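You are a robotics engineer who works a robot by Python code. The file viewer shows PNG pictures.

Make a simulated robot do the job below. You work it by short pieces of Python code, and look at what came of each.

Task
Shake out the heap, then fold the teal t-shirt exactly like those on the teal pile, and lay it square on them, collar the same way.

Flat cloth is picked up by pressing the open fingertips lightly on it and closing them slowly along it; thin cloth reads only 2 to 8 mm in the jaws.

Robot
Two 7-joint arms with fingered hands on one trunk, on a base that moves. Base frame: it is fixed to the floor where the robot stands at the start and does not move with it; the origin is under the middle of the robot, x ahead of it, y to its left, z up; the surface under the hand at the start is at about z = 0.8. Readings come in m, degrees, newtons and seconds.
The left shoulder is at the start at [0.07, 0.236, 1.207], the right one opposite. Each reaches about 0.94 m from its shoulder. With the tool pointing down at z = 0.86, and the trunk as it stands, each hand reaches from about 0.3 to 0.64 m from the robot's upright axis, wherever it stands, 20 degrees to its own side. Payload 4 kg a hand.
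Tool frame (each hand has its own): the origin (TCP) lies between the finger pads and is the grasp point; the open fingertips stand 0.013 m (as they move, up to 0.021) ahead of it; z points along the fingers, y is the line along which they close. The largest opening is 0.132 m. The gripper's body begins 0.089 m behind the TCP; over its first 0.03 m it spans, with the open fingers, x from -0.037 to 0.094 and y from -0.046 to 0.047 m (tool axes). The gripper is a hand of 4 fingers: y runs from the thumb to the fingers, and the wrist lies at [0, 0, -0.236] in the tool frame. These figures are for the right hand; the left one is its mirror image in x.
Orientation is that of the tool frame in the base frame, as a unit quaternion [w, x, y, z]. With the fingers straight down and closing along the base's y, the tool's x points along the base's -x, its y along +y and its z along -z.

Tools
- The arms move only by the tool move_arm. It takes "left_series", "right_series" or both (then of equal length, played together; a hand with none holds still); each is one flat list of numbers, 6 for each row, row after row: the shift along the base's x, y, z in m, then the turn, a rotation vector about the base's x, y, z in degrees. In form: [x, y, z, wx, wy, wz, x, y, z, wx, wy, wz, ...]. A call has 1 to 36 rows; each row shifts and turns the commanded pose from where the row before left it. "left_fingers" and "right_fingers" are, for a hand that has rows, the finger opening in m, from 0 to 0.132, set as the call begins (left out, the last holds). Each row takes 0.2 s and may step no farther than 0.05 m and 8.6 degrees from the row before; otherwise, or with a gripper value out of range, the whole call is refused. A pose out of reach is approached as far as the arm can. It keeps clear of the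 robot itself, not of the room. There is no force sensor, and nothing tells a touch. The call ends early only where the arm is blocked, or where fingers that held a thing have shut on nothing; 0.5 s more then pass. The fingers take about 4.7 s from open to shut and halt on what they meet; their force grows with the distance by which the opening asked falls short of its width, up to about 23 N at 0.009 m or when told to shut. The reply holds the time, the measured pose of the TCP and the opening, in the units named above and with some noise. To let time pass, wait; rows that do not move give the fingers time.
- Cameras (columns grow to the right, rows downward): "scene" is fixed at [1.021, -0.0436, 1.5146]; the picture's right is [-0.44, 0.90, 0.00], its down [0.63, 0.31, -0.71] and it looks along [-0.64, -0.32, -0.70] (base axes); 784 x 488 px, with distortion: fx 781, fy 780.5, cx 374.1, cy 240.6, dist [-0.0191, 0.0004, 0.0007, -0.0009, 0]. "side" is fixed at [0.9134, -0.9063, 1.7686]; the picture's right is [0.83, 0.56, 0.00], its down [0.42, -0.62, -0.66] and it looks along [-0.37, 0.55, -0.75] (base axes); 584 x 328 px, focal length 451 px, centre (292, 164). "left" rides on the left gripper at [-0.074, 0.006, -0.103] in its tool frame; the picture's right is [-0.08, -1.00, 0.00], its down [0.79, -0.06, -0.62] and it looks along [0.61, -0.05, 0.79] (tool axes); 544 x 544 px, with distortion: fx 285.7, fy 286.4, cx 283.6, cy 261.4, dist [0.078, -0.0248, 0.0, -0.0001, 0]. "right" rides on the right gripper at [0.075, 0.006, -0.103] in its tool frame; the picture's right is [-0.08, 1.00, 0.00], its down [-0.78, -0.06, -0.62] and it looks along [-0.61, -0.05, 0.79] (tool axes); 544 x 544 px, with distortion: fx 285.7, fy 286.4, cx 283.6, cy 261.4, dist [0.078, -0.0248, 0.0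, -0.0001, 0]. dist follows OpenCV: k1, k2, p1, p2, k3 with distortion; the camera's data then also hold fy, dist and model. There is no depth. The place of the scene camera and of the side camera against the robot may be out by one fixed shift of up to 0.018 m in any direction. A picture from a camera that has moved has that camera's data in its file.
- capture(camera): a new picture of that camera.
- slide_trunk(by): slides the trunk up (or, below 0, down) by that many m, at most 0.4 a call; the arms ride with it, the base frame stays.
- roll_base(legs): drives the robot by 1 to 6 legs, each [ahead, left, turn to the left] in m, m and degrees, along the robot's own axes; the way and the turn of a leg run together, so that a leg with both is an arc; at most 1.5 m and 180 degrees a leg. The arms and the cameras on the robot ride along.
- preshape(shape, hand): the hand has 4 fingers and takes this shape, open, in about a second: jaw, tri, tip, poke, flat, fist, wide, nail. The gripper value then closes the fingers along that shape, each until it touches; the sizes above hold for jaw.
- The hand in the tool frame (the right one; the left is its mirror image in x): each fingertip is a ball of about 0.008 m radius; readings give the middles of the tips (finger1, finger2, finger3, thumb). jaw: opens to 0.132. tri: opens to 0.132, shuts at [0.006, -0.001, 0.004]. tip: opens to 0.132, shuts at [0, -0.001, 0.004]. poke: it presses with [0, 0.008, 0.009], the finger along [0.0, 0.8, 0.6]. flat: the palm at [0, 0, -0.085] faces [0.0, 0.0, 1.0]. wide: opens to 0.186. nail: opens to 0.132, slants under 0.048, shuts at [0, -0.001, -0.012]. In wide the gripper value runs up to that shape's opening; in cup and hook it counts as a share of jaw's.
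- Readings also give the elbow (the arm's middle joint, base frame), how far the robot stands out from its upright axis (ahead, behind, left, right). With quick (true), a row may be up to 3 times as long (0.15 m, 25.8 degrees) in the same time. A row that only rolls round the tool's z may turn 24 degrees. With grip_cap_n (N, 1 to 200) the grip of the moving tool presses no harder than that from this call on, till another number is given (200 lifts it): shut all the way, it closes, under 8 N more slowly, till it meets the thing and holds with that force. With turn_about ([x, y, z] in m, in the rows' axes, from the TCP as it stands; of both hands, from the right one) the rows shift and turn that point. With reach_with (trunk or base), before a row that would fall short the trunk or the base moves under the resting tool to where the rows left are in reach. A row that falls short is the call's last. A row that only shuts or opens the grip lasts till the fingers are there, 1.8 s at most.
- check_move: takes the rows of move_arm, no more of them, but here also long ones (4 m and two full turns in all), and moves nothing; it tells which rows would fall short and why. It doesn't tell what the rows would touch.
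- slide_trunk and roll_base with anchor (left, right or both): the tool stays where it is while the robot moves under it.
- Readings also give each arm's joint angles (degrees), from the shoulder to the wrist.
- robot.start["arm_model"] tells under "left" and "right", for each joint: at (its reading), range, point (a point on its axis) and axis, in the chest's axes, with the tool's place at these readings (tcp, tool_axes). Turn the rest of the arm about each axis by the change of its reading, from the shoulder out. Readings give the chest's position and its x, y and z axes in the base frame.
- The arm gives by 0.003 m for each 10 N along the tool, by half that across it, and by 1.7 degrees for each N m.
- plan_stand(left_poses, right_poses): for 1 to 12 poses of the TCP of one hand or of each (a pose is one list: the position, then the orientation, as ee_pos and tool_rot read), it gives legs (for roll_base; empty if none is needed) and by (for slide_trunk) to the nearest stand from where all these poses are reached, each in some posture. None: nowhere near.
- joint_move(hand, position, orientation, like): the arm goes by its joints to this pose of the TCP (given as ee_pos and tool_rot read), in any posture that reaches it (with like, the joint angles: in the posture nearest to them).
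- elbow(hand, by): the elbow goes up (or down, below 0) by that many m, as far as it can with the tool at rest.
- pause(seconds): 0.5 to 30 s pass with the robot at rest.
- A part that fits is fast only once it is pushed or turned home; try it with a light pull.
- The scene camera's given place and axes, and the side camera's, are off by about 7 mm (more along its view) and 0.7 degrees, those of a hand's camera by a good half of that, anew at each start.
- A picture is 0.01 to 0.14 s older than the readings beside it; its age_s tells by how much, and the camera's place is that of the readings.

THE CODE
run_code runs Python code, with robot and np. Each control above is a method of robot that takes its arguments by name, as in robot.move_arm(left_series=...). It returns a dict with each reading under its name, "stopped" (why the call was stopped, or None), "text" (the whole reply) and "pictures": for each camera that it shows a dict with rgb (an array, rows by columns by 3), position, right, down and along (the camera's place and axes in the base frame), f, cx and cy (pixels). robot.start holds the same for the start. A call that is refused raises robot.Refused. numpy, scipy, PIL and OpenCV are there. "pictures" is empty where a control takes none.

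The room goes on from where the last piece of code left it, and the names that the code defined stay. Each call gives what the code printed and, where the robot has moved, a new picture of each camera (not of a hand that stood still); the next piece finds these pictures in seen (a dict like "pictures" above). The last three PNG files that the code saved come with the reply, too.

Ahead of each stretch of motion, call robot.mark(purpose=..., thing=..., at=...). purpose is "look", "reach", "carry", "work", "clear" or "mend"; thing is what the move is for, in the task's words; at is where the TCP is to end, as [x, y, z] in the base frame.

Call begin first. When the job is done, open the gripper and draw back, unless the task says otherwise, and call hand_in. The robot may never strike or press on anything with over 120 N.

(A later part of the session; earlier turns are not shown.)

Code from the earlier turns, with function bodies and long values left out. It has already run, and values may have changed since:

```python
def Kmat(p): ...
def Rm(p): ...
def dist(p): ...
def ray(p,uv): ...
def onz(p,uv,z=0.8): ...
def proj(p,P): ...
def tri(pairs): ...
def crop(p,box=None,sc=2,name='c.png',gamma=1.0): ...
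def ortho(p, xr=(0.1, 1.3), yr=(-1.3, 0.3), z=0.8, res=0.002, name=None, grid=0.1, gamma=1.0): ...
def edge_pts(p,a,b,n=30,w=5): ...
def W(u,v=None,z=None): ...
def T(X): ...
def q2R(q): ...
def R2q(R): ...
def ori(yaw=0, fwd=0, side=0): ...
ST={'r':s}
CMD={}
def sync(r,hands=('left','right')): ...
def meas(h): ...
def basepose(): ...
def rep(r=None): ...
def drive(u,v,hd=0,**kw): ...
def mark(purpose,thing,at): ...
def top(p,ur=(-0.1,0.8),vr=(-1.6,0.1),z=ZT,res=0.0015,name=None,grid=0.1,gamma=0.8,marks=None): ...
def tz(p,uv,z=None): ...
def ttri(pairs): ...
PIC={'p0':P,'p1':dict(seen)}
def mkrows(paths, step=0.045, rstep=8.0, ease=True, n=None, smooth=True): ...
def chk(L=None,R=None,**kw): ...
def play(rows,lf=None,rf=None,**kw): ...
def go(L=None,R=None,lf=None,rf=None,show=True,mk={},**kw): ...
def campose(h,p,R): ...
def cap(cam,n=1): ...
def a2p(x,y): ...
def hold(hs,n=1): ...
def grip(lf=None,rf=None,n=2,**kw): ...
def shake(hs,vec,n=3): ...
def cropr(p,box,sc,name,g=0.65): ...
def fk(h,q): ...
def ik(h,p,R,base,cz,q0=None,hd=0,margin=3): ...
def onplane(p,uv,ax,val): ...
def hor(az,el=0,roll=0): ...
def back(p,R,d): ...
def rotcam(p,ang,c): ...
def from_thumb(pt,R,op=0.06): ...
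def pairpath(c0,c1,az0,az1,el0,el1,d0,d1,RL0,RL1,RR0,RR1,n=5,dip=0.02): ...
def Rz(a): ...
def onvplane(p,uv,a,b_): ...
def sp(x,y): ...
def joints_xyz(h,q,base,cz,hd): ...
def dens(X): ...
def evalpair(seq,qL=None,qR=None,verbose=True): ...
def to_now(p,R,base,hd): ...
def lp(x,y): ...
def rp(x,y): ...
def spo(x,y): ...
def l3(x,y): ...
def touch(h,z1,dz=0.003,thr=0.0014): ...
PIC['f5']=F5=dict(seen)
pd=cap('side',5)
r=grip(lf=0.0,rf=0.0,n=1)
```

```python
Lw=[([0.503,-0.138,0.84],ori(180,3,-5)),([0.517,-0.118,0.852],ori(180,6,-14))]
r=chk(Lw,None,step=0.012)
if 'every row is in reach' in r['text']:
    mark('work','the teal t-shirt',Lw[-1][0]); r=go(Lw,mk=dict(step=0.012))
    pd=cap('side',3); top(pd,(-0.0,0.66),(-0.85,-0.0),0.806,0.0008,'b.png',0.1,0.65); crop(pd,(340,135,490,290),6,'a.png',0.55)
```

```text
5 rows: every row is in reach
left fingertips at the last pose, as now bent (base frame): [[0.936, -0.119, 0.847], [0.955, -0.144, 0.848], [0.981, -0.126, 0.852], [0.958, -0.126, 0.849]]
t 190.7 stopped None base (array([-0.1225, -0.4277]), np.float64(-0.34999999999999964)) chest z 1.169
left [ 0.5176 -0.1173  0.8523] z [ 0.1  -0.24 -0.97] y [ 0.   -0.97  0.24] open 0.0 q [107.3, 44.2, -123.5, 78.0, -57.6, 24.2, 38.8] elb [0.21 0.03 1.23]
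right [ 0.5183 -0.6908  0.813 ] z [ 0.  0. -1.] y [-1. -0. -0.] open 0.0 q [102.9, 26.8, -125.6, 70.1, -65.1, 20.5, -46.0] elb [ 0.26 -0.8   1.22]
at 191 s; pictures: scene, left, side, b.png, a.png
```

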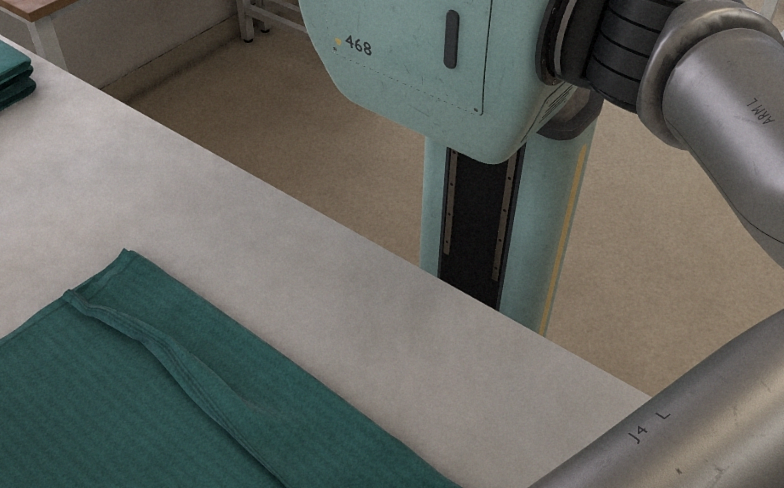

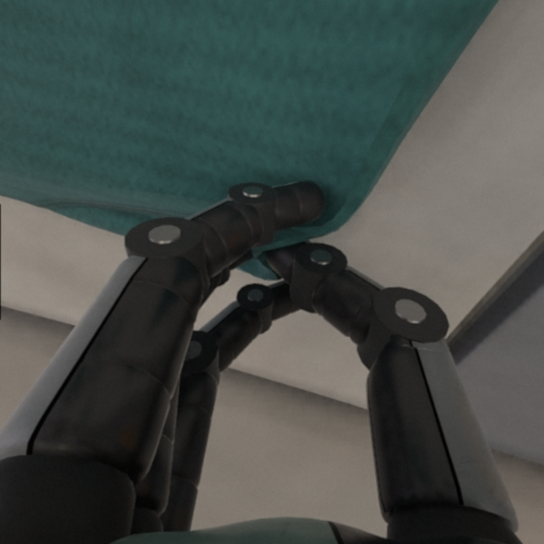

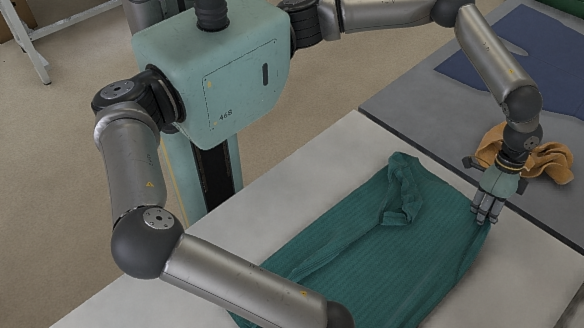

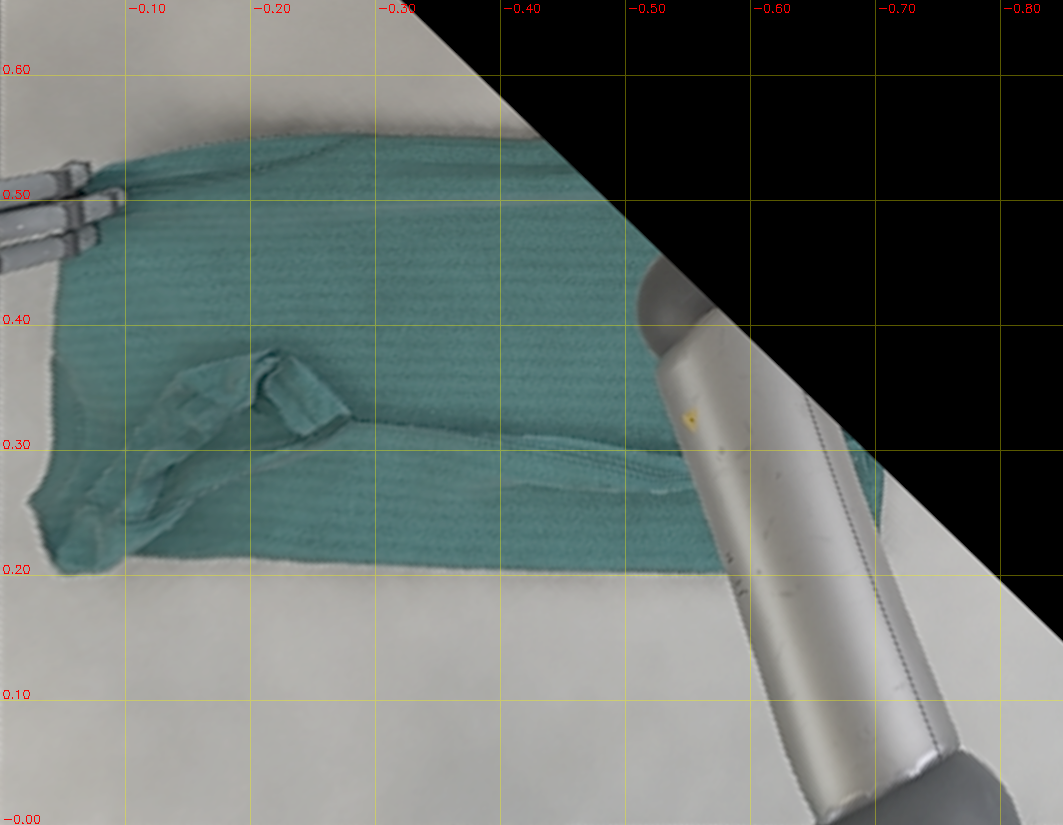

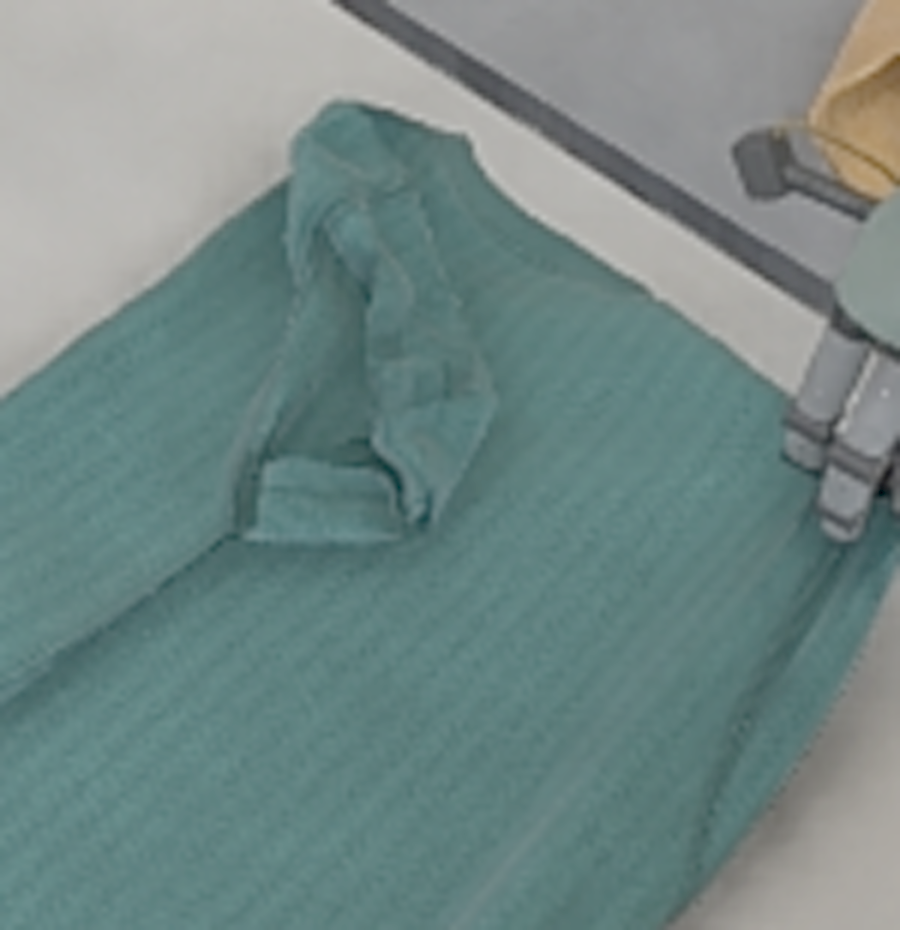

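```python
r=go([([0.52,-0.118,0.835],ori(180,4,-18)),([0.52,-0.124,0.821],ori(180,3,-20))],mk=dict(step=0.012),show=False)
mark('reach','the teal t-shirt',[0.535,-0.27,0.815])
grip(lf=0.03,n=1)
Lw=[([0.52,-0.112,0.84],ori(180,3,-18)),([0.52,-0.14,0.885],ori(160,3,-10)),([0.53,-0.25,0.89],ori(90,3,0))]
r=chk(Lw,None,step=0.025)
if 'every row is in reach' in r['text']:
    r=go(Lw,lf=0.04,mk=dict(step=0.025))
    pd=cap('side',3); top(pd,(-0.0,0.66),(-0.85,-0.0),0.806,0.0008,'b.png',0.1,0.65)
    pl=cap('left',2); top(pl,(0.15,0.65),(-0.75,-0.1),0.808,0.0007,'a.png',0.05,0.6)
```

```text
left open 0.0311 [[-0.0232, 0.0227, 0.0054], [0.0003, 0.0228, 0.0053], [0.0224, 0.0221, 0.0046], [-0.0002, -0.0249, 0.0031]] dz [ 0.0004 -0.0007 -0.    ]
t 193.9
14 rows: every row is in reach
left fingertips at the last pose, as now bent (base frame): [[0.925, -0.233, 0.884], [0.92, -0.256, 0.884], [0.916, -0.278, 0.884], [0.967, -0.266, 0.888]]
t 197.8 stopped None base (array([-0.1225, -0.4277]), np.float64(-0.34999999999999964)) chest z 1.1682
left [ 0.5303 -0.2502  0.8899] z [ 0.05  0.   -1.  ] y [-1.    0.   -0.05] open 0.0396 q [111.8, 18.8, -126.2, 73.4, -66.0, 25.1, -35.3] elb [ 0.27 -0.11  1.28]
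right [ 0.5183 -0.6912  0.8129] z [ 0.  0. -1.] y [-1. -0. -0.] open 0.0 q [103.0, 26.8, -125.6, 70.2, -65.2, 20.6, -46.0] elb [ 0.26 -0.8   1.22]
at 198 s; pictures: scene, left, side, b.png, a.png
```

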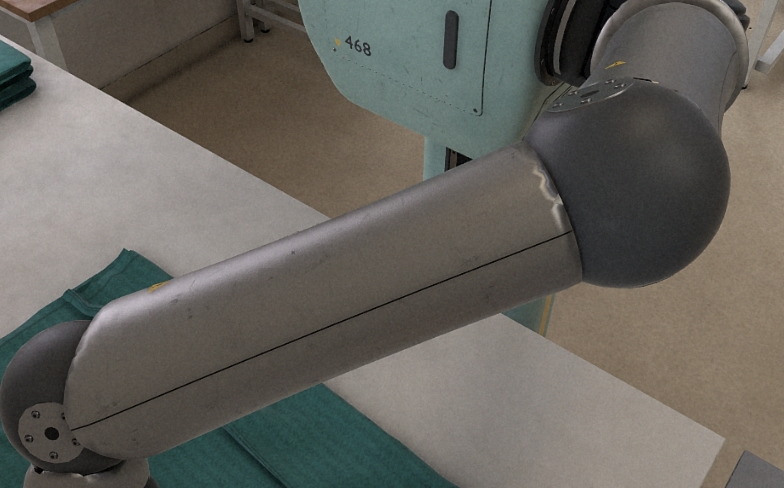

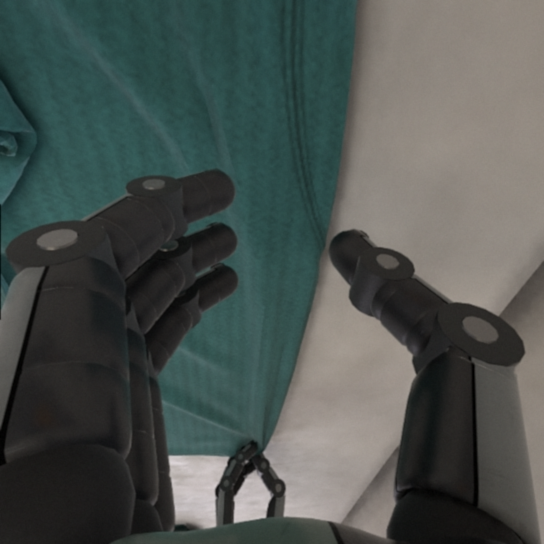

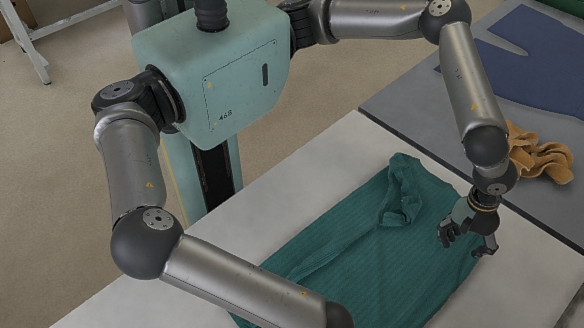

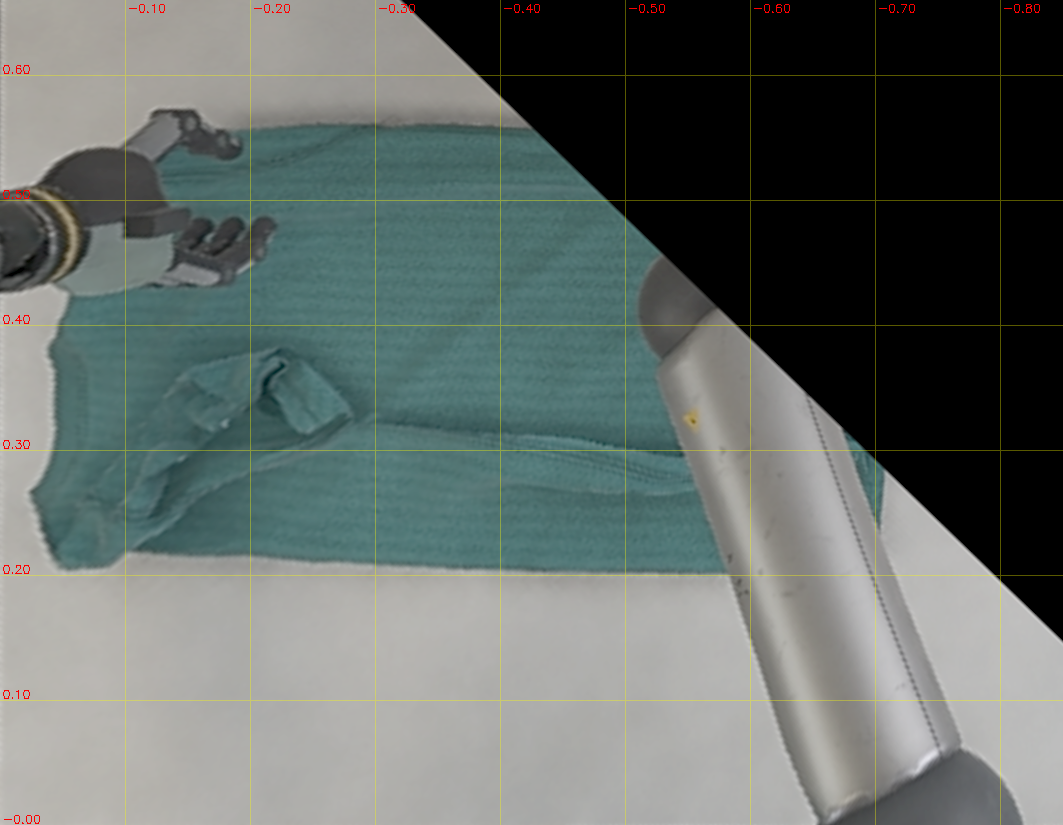

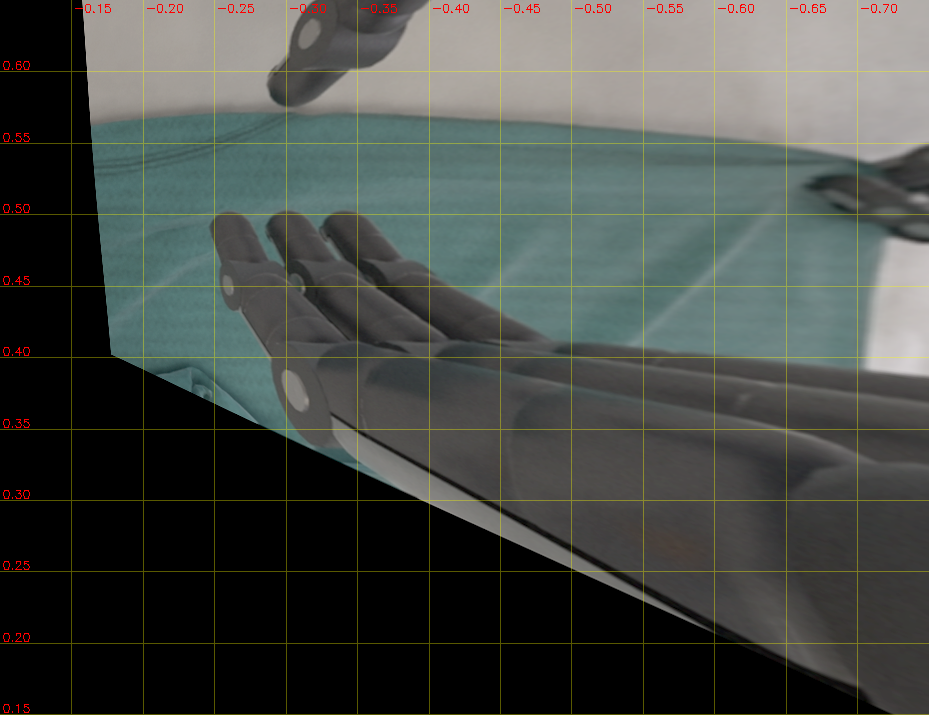

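```python
Lw=[([0.546,-0.262,0.85],ori(90,1)),([0.548,-0.265,0.817],ori(90,0))]
r=chk(Lw,None,step=0.02)
if 'every row is in reach' in r['text']:
    r=go(Lw,mk=dict(step=0.02),show=False); print(meas('left')[0]-CMD['left'][0]); pa=cap('left')
    r=go([([0.528,-0.265,0.817],ori(90,0))],lf=0.0,mk=dict(n=8,ease=False),show=False)
    grip(lf=0.0,n=1); crop(pa,(130,60,450,380),2.5,'a.png',0.6)
```

```text
5 rows: every row is in reach
left fingertips at the last pose, as now bent (base frame): [[0.934, -0.251, 0.812], [0.93, -0.273, 0.812], [0.925, -0.296, 0.812], [0.985, -0.285, 0.813]]
[ 0.0003 -0.0002  0.0003]
left open 0.0 [[-0.0231, -0.0021, 0.0029], [0.0003, 0.0088, 0.0065], [0.0229, -0.0041, 0.003], [0.0002, -0.0095, 0.0036]] dz [ 0.0002 -0.0004  0.0009]
t 202.2
at 202 s; pictures: scene, left, side, a.png
```

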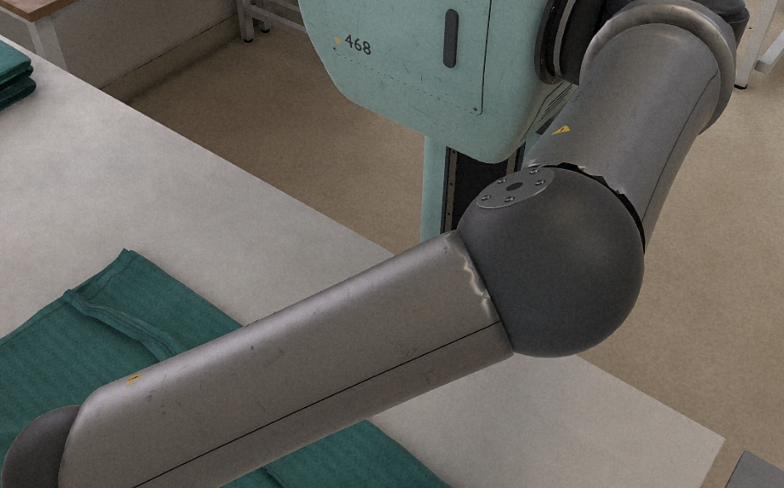

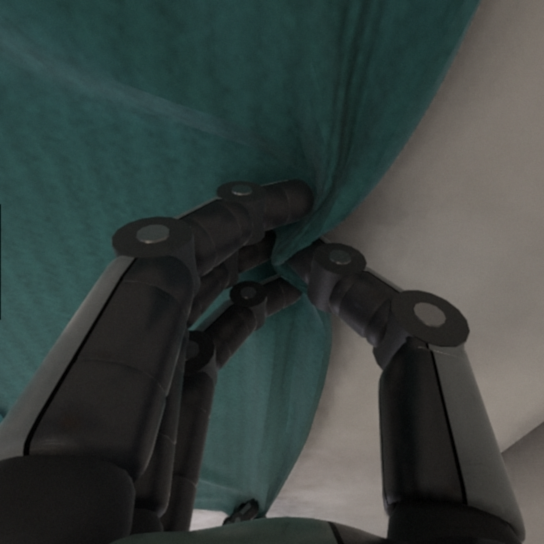

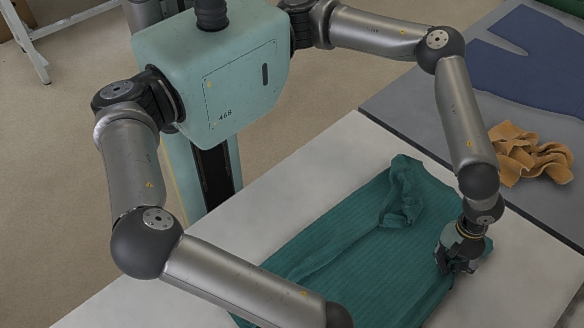

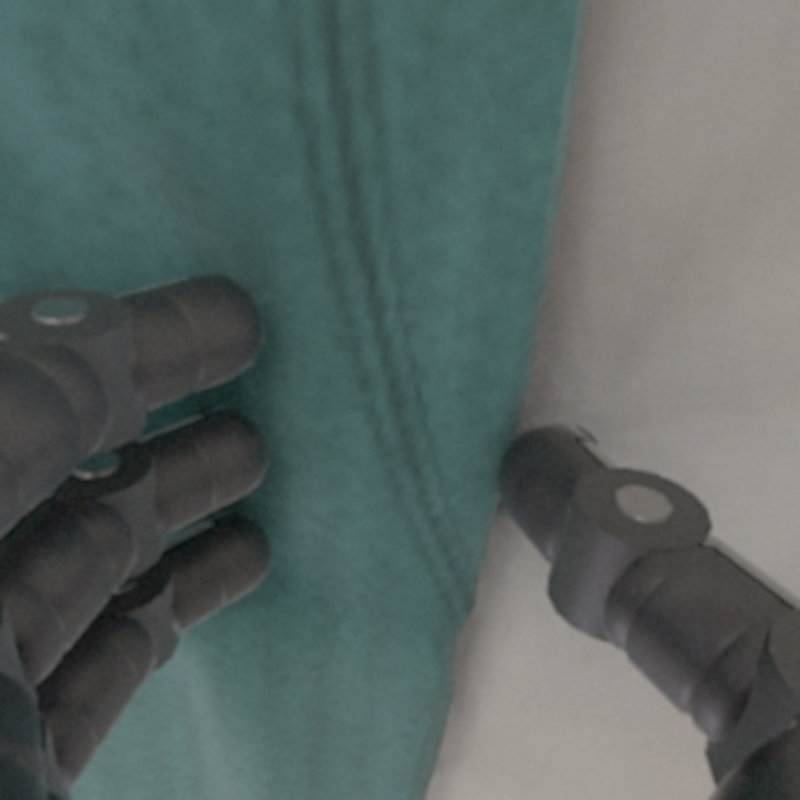

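```python
Lw=[([0.522,-0.262,0.835],ori(90,3)),([0.497,-0.258,0.85],ori(90,12)),([0.468,-0.258,0.843],ori(90,22))]
Rw=[([0.513,-0.693,0.828],ori(90,3)),([0.488,-0.696,0.84],ori(90,12)),([0.46,-0.696,0.834],ori(90,22))]
r=chk(Lw,Rw,step=0.012)
if 'every row is in reach' in r['text']:
    mark('work','the teal t-shirt',Lw[-1][0]); r=go(Lw,Rw,mk=dict(step=0.012))
    pd=cap('side',3); top(pd,(-0.0,0.66),(-0.85,-0.0),0.806,0.0008,'b.png',0.1,0.65)
```

```text
9 rows: every row is in reach
left fingertips at the last pose, as now bent (base frame): [[0.888, -0.234, 0.842], [0.875, -0.254, 0.834], [0.881, -0.279, 0.841], [0.89, -0.258, 0.843]]
right fingertips at the last pose, as now bent (base frame): [[0.784, -0.707, 0.836], [0.774, -0.681, 0.824], [0.789, -0.661, 0.83], [0.79, -0.685, 0.833]]
t 204.6 stopped None base (array([-0.1225, -0.4277]), np.float64(-0.34999999999999964)) chest z 1.1693
left [ 0.4685 -0.2589  0.8432] z [ 0.37 -0.   -0.93] y [-0.93  0.   -0.37] open 0.0 q [108.2, 34.0, -120.6, 108.5, -59.4, -13.0, -18.0] elb [ 0.24 -0.02  1.25]
right [ 0.4599 -0.696   0.8345] z [ 0.37 -0.   -0.93] y [-0.93 -0.   -0.37] open 0.0 q [107.5, 49.1, -121.4, 110.3, -57.7, -14.2, -32.4] elb [ 0.18 -0.91  1.23]
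at 205 s; pictures: scene, right, left, side, b.png
```

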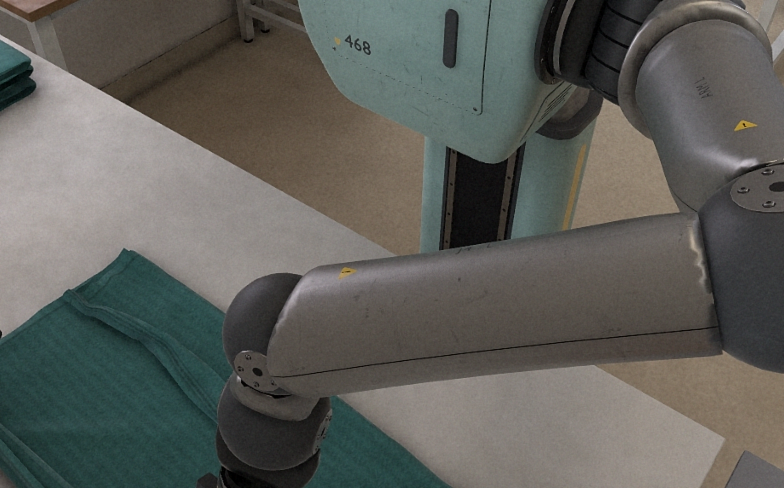

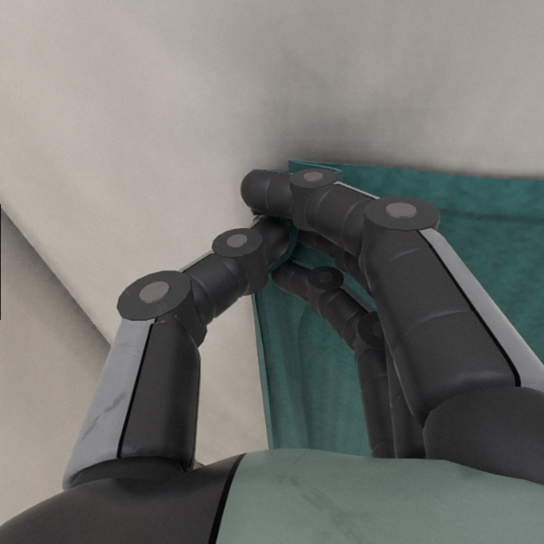

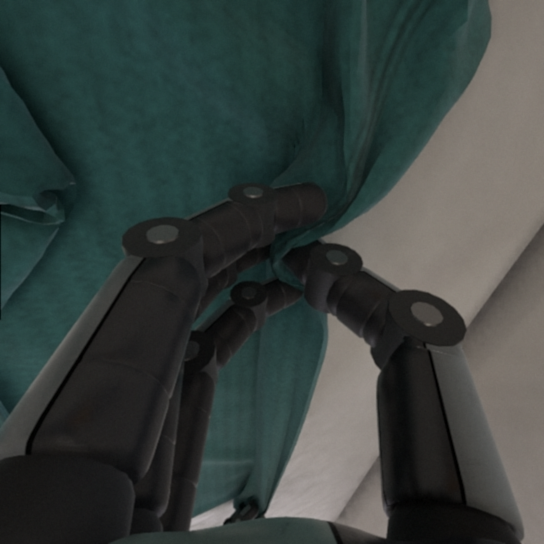

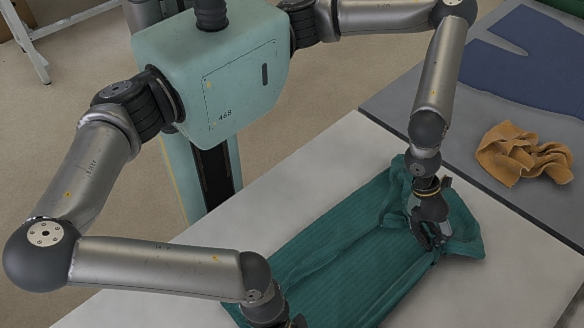

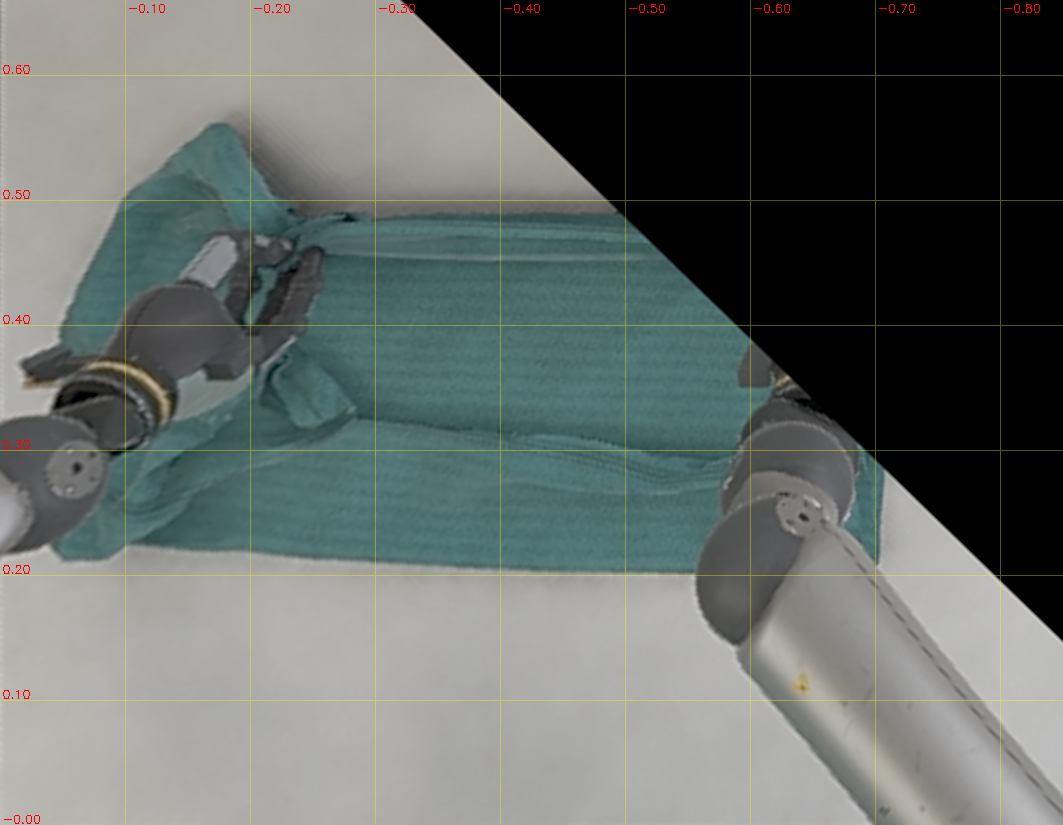

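```python
r=go([([0.463,-0.258,0.828],ori(90,22))],[([0.456,-0.696,0.822],ori(90,22))],mk=dict(step=0.012),show=False)
mark('clear','the teal t-shirt',[0.44,-0.258,0.88])
r=go([([0.463,-0.258,0.833],ori(90,12))],[([0.456,-0.696,0.826],ori(90,10))],lf=0.03,rf=0.03,mk=dict(n=8,ease=False))
```

```text
t 207.6 stopped None base (array([-0.1225, -0.4277]), np.float64(-0.34999999999999964)) chest z 1.1693
left [ 0.4637 -0.2577  0.8325] z [ 0.21  0.   -0.98] y [-0.98  0.   -0.21] open 0.0307 q [107.5, 30.6, -120.8, 100.4, -61.9, -0.6, -21.3] elb [ 0.25 -0.04  1.25]
right [ 0.4555 -0.6964  0.8254] z [ 0.17  0.   -0.98] y [-0.98 -0.   -0.17] open 0.0311 q [106.4, 43.6, -120.3, 100.3, -63.5, 0.0, -34.8] elb [ 0.21 -0.88  1.23]
at 208 s; pictures: scene, right, left, side
```

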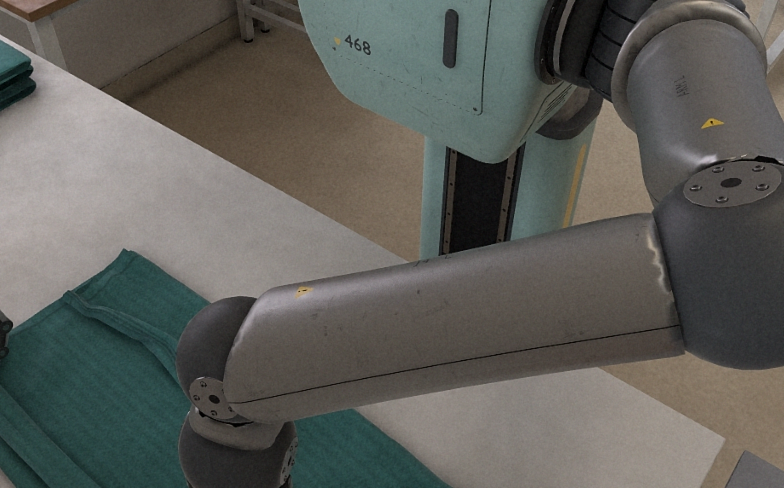

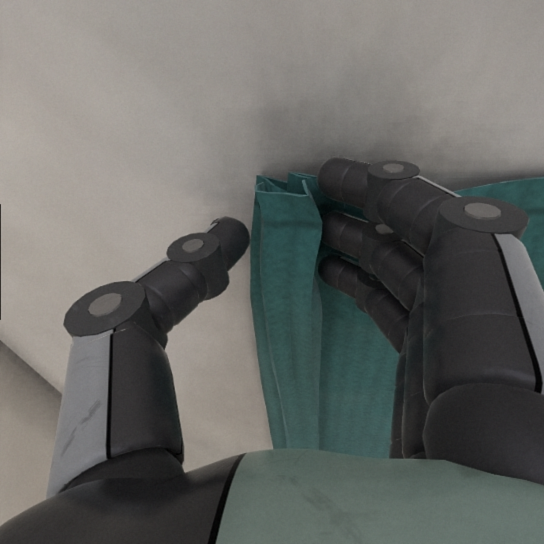

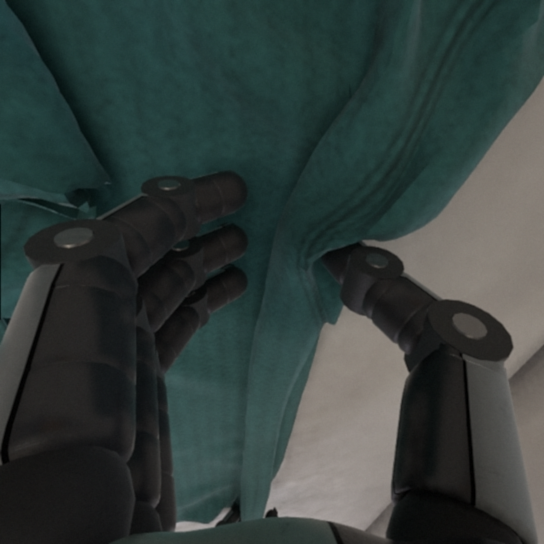

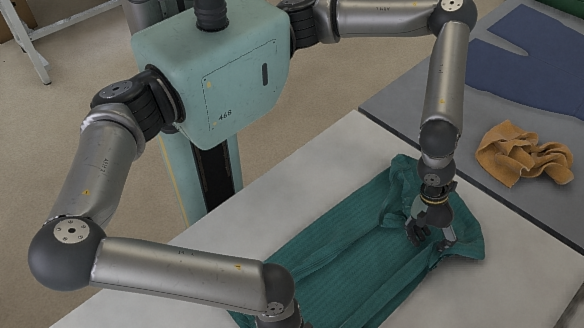

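```python
PIC['f6']=F6=dict(seen)
pr=cap('right',3); crop(pr,(220,150,360,290),7,'a.png',0.6)
for z in (0.803,0.812,0.82): print(z,tz(pr,[(289,174),(256,176),(320,200),(250,300),(272,445),(320,440),(530,180)],z).round(3).tolist())
pd=cap('side',4); crop(pd,(370,160,500,328),6,'b.png',0.55)
top(cap('scene'),(0.1,0.6),(-0.85,-0.3),0.806,0.0008,'c.png',0.05,0.6)
```

```text
0.803 [[0.455, -0.723, 0.803], [0.47, -0.722, 0.803], [0.441, -0.71, 0.803], [0.486, -0.64, 0.803], [0.495, -0.409, 0.803], [0.441, -0.444, 0.803], [0.362, -0.718, 0.803]]
0.812 [[0.453, -0.726, 0.812], [0.467, -0.726, 0.812], [0.44, -0.715, 0.812], [0.482, -0.649, 0.812], [0.49, -0.436, 0.812], [0.441, -0.468, 0.812], [0.367, -0.722, 0.812]]
0.82 [[0.452, -0.73, 0.82], [0.465, -0.729, 0.82], [0.44, -0.719, 0.82], [0.478, -0.658, 0.82], [0.486, -0.46, 0.82], [0.44, -0.489, 0.82], [0.372, -0.726, 0.82]]
at 208 s; pictures: a.png, b.png, c.png
```

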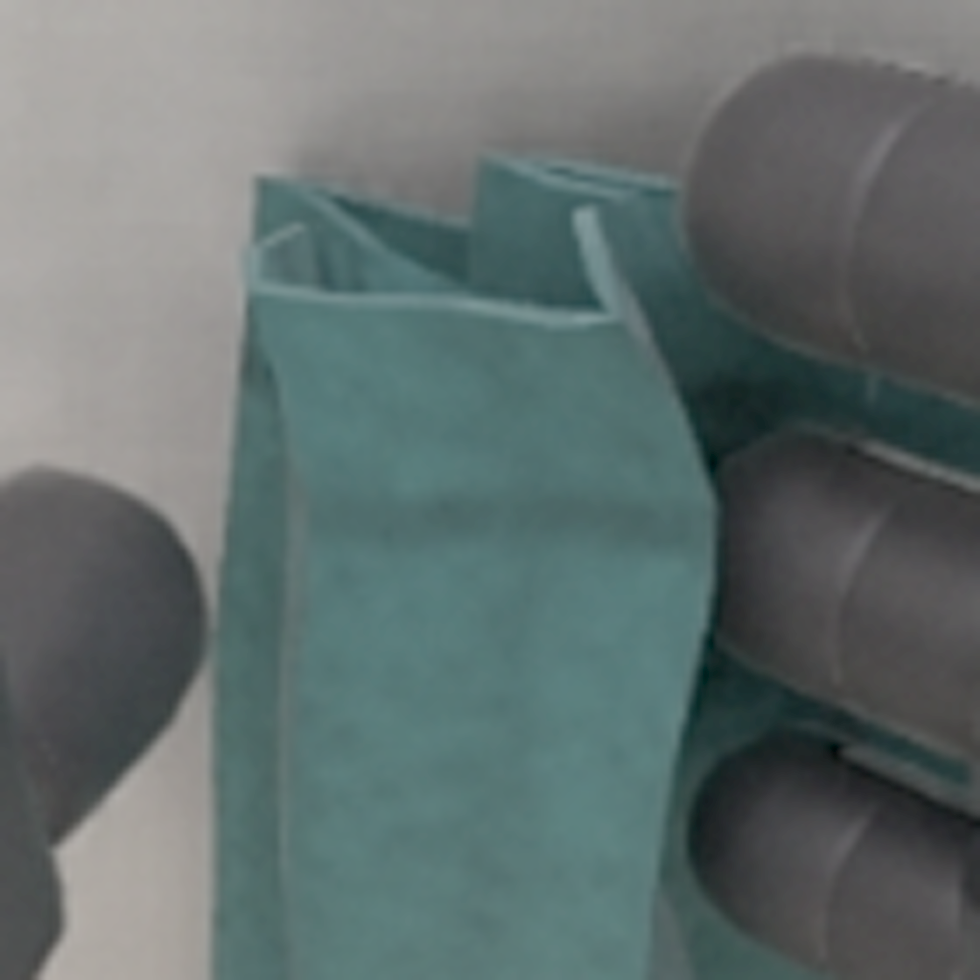

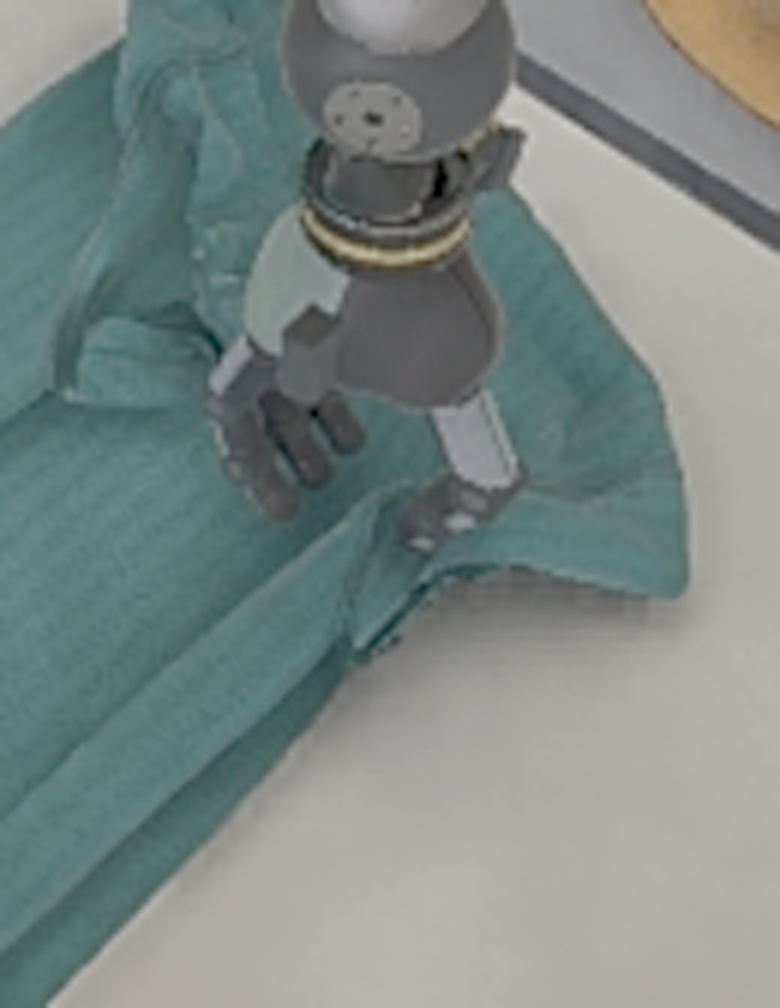

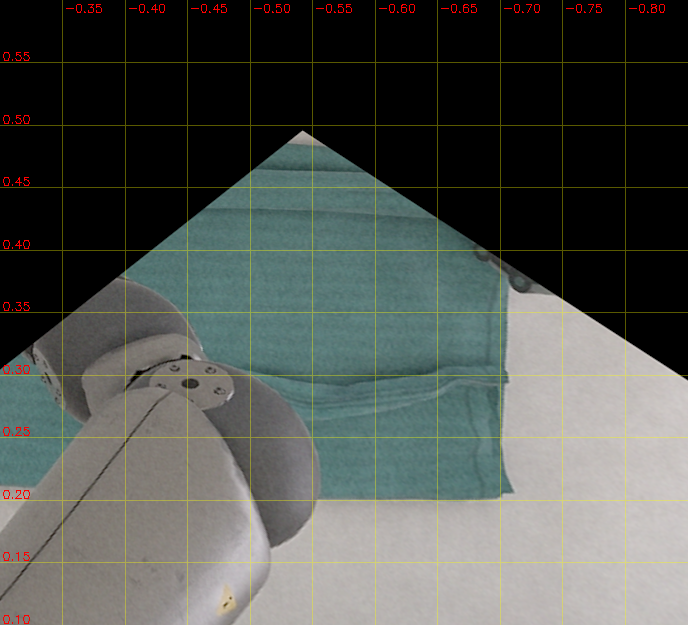

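```python
mark('mend','the teal t-shirt',[0.463,-0.705,0.83])
Lw=[([0.468,-0.258,0.86],ori(90,10)),([0.475,-0.24,0.90],ori(125,8)),([0.48,-0.22,0.93],ori(180,8))]
Rw=[([0.456,-0.697,0.855],ori(90,8)),([0.455,-0.70,0.885],ori(55,4)),([0.455,-0.705,0.90],ori(0,0))]
r=chk(Lw,Rw,step=0.025)
if 'every row is in reach' in r['text']:
    r=go(Lw,Rw,mk=dict(step=0.025),show=False)
    for h in ('right','left'):
        r=robot.preshape(shape='tip',hand=h); ST['r']=r; print(r[h+'_fingertips'],r[h+'_opening'],r['clock'])
    pd=cap('side',3); top(pd,(-0.0,0.66),(-0.85,-0.0),0.806,0.0008,'b.png',0.1,0.65)
```

```text
14 rows: every row is in reach
left fingertips at the last pose, as now bent (base frame): [[0.874, -0.239, 0.921], [0.896, -0.244, 0.925], [0.918, -0.248, 0.928], [0.906, -0.197, 0.926]]
right fingertips at the last pose, as now bent (base frame): [[0.758, -0.664, 0.895], [0.781, -0.668, 0.895], [0.803, -0.673, 0.895], [0.771, -0.715, 0.897]]
[[0.0231, 0.0927, -0.0043], [0.0, 0.0733, 0.0059], [-0.0229, 0.0953, -0.007], [0.0, -0.0694, 0.0064]] 0.1313 211.9
[[-0.0229, 0.1001, -0.0091], [-0.0003, 0.0731, 0.006], [0.023, 0.0957, -0.0066], [0.0, -0.0699, 0.0051]] 0.1251 212.8
at 213 s; pictures: scene, right, left, side, b.png
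```

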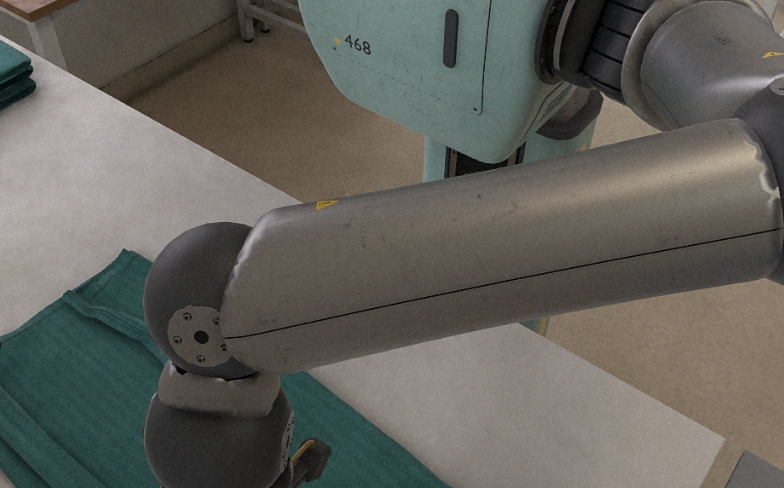

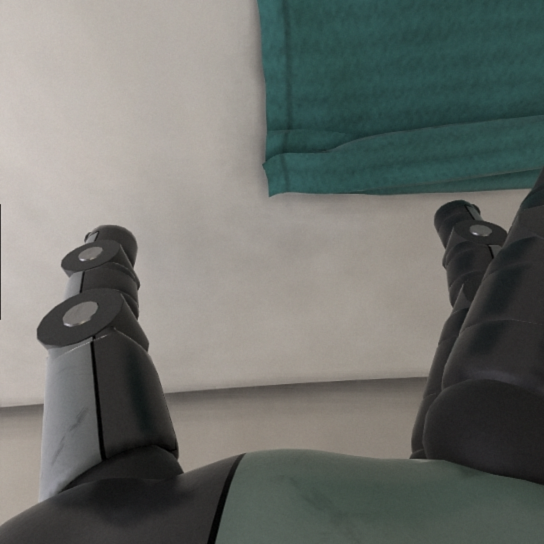

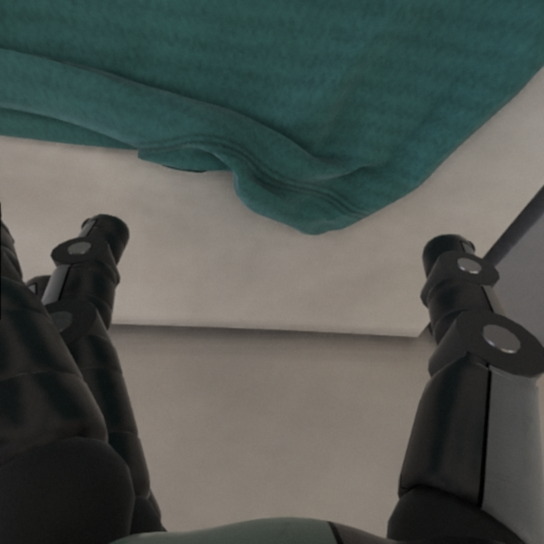

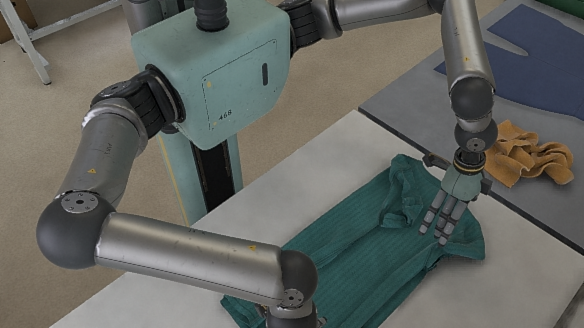

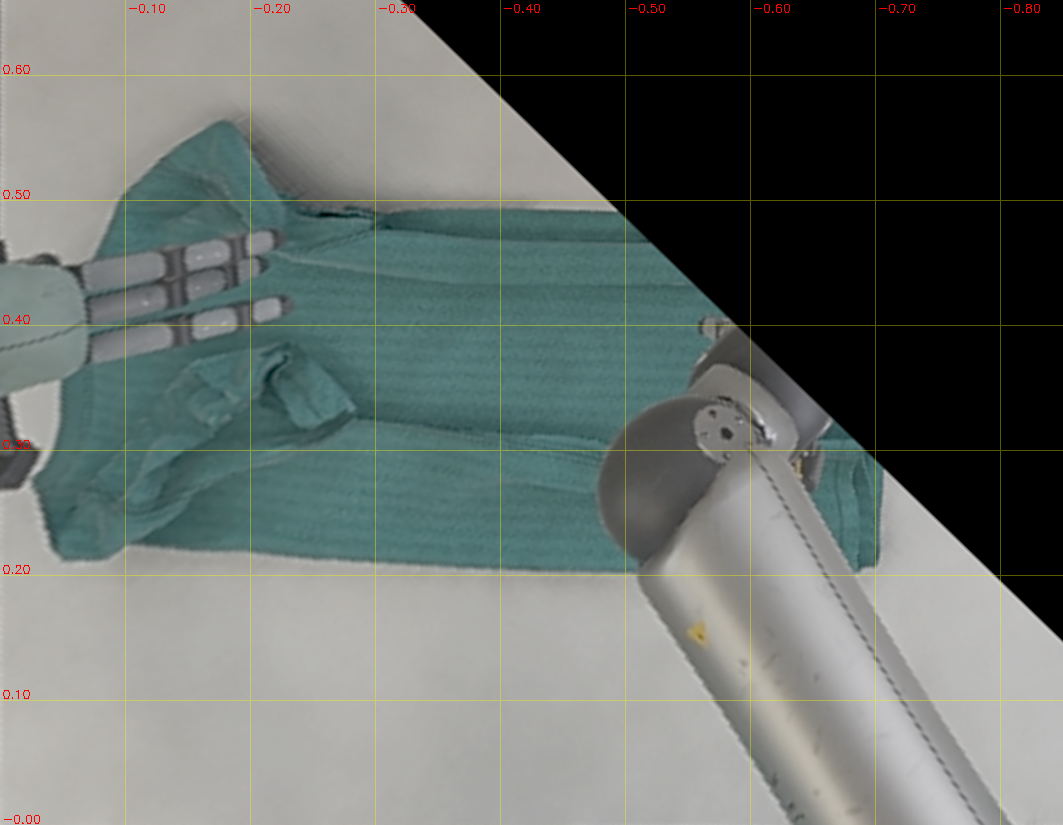

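```python
PIC['f7']=F7=dict(seen)
pr=cap('right',4); pl=cap('left',4); pd=cap('side',6); F7.update(right=pr,left=pl,side=pd)
crop(pr,(240,90,544,220),4.5,'a.png',0.55); crop(pl,(60,40,450,260),3.5,'b.png',0.5); crop(pd,(395,195,495,295),9,'c.png',0.5)
```

```text
at 213 s; pictures: a.png, b.png, c.png
```

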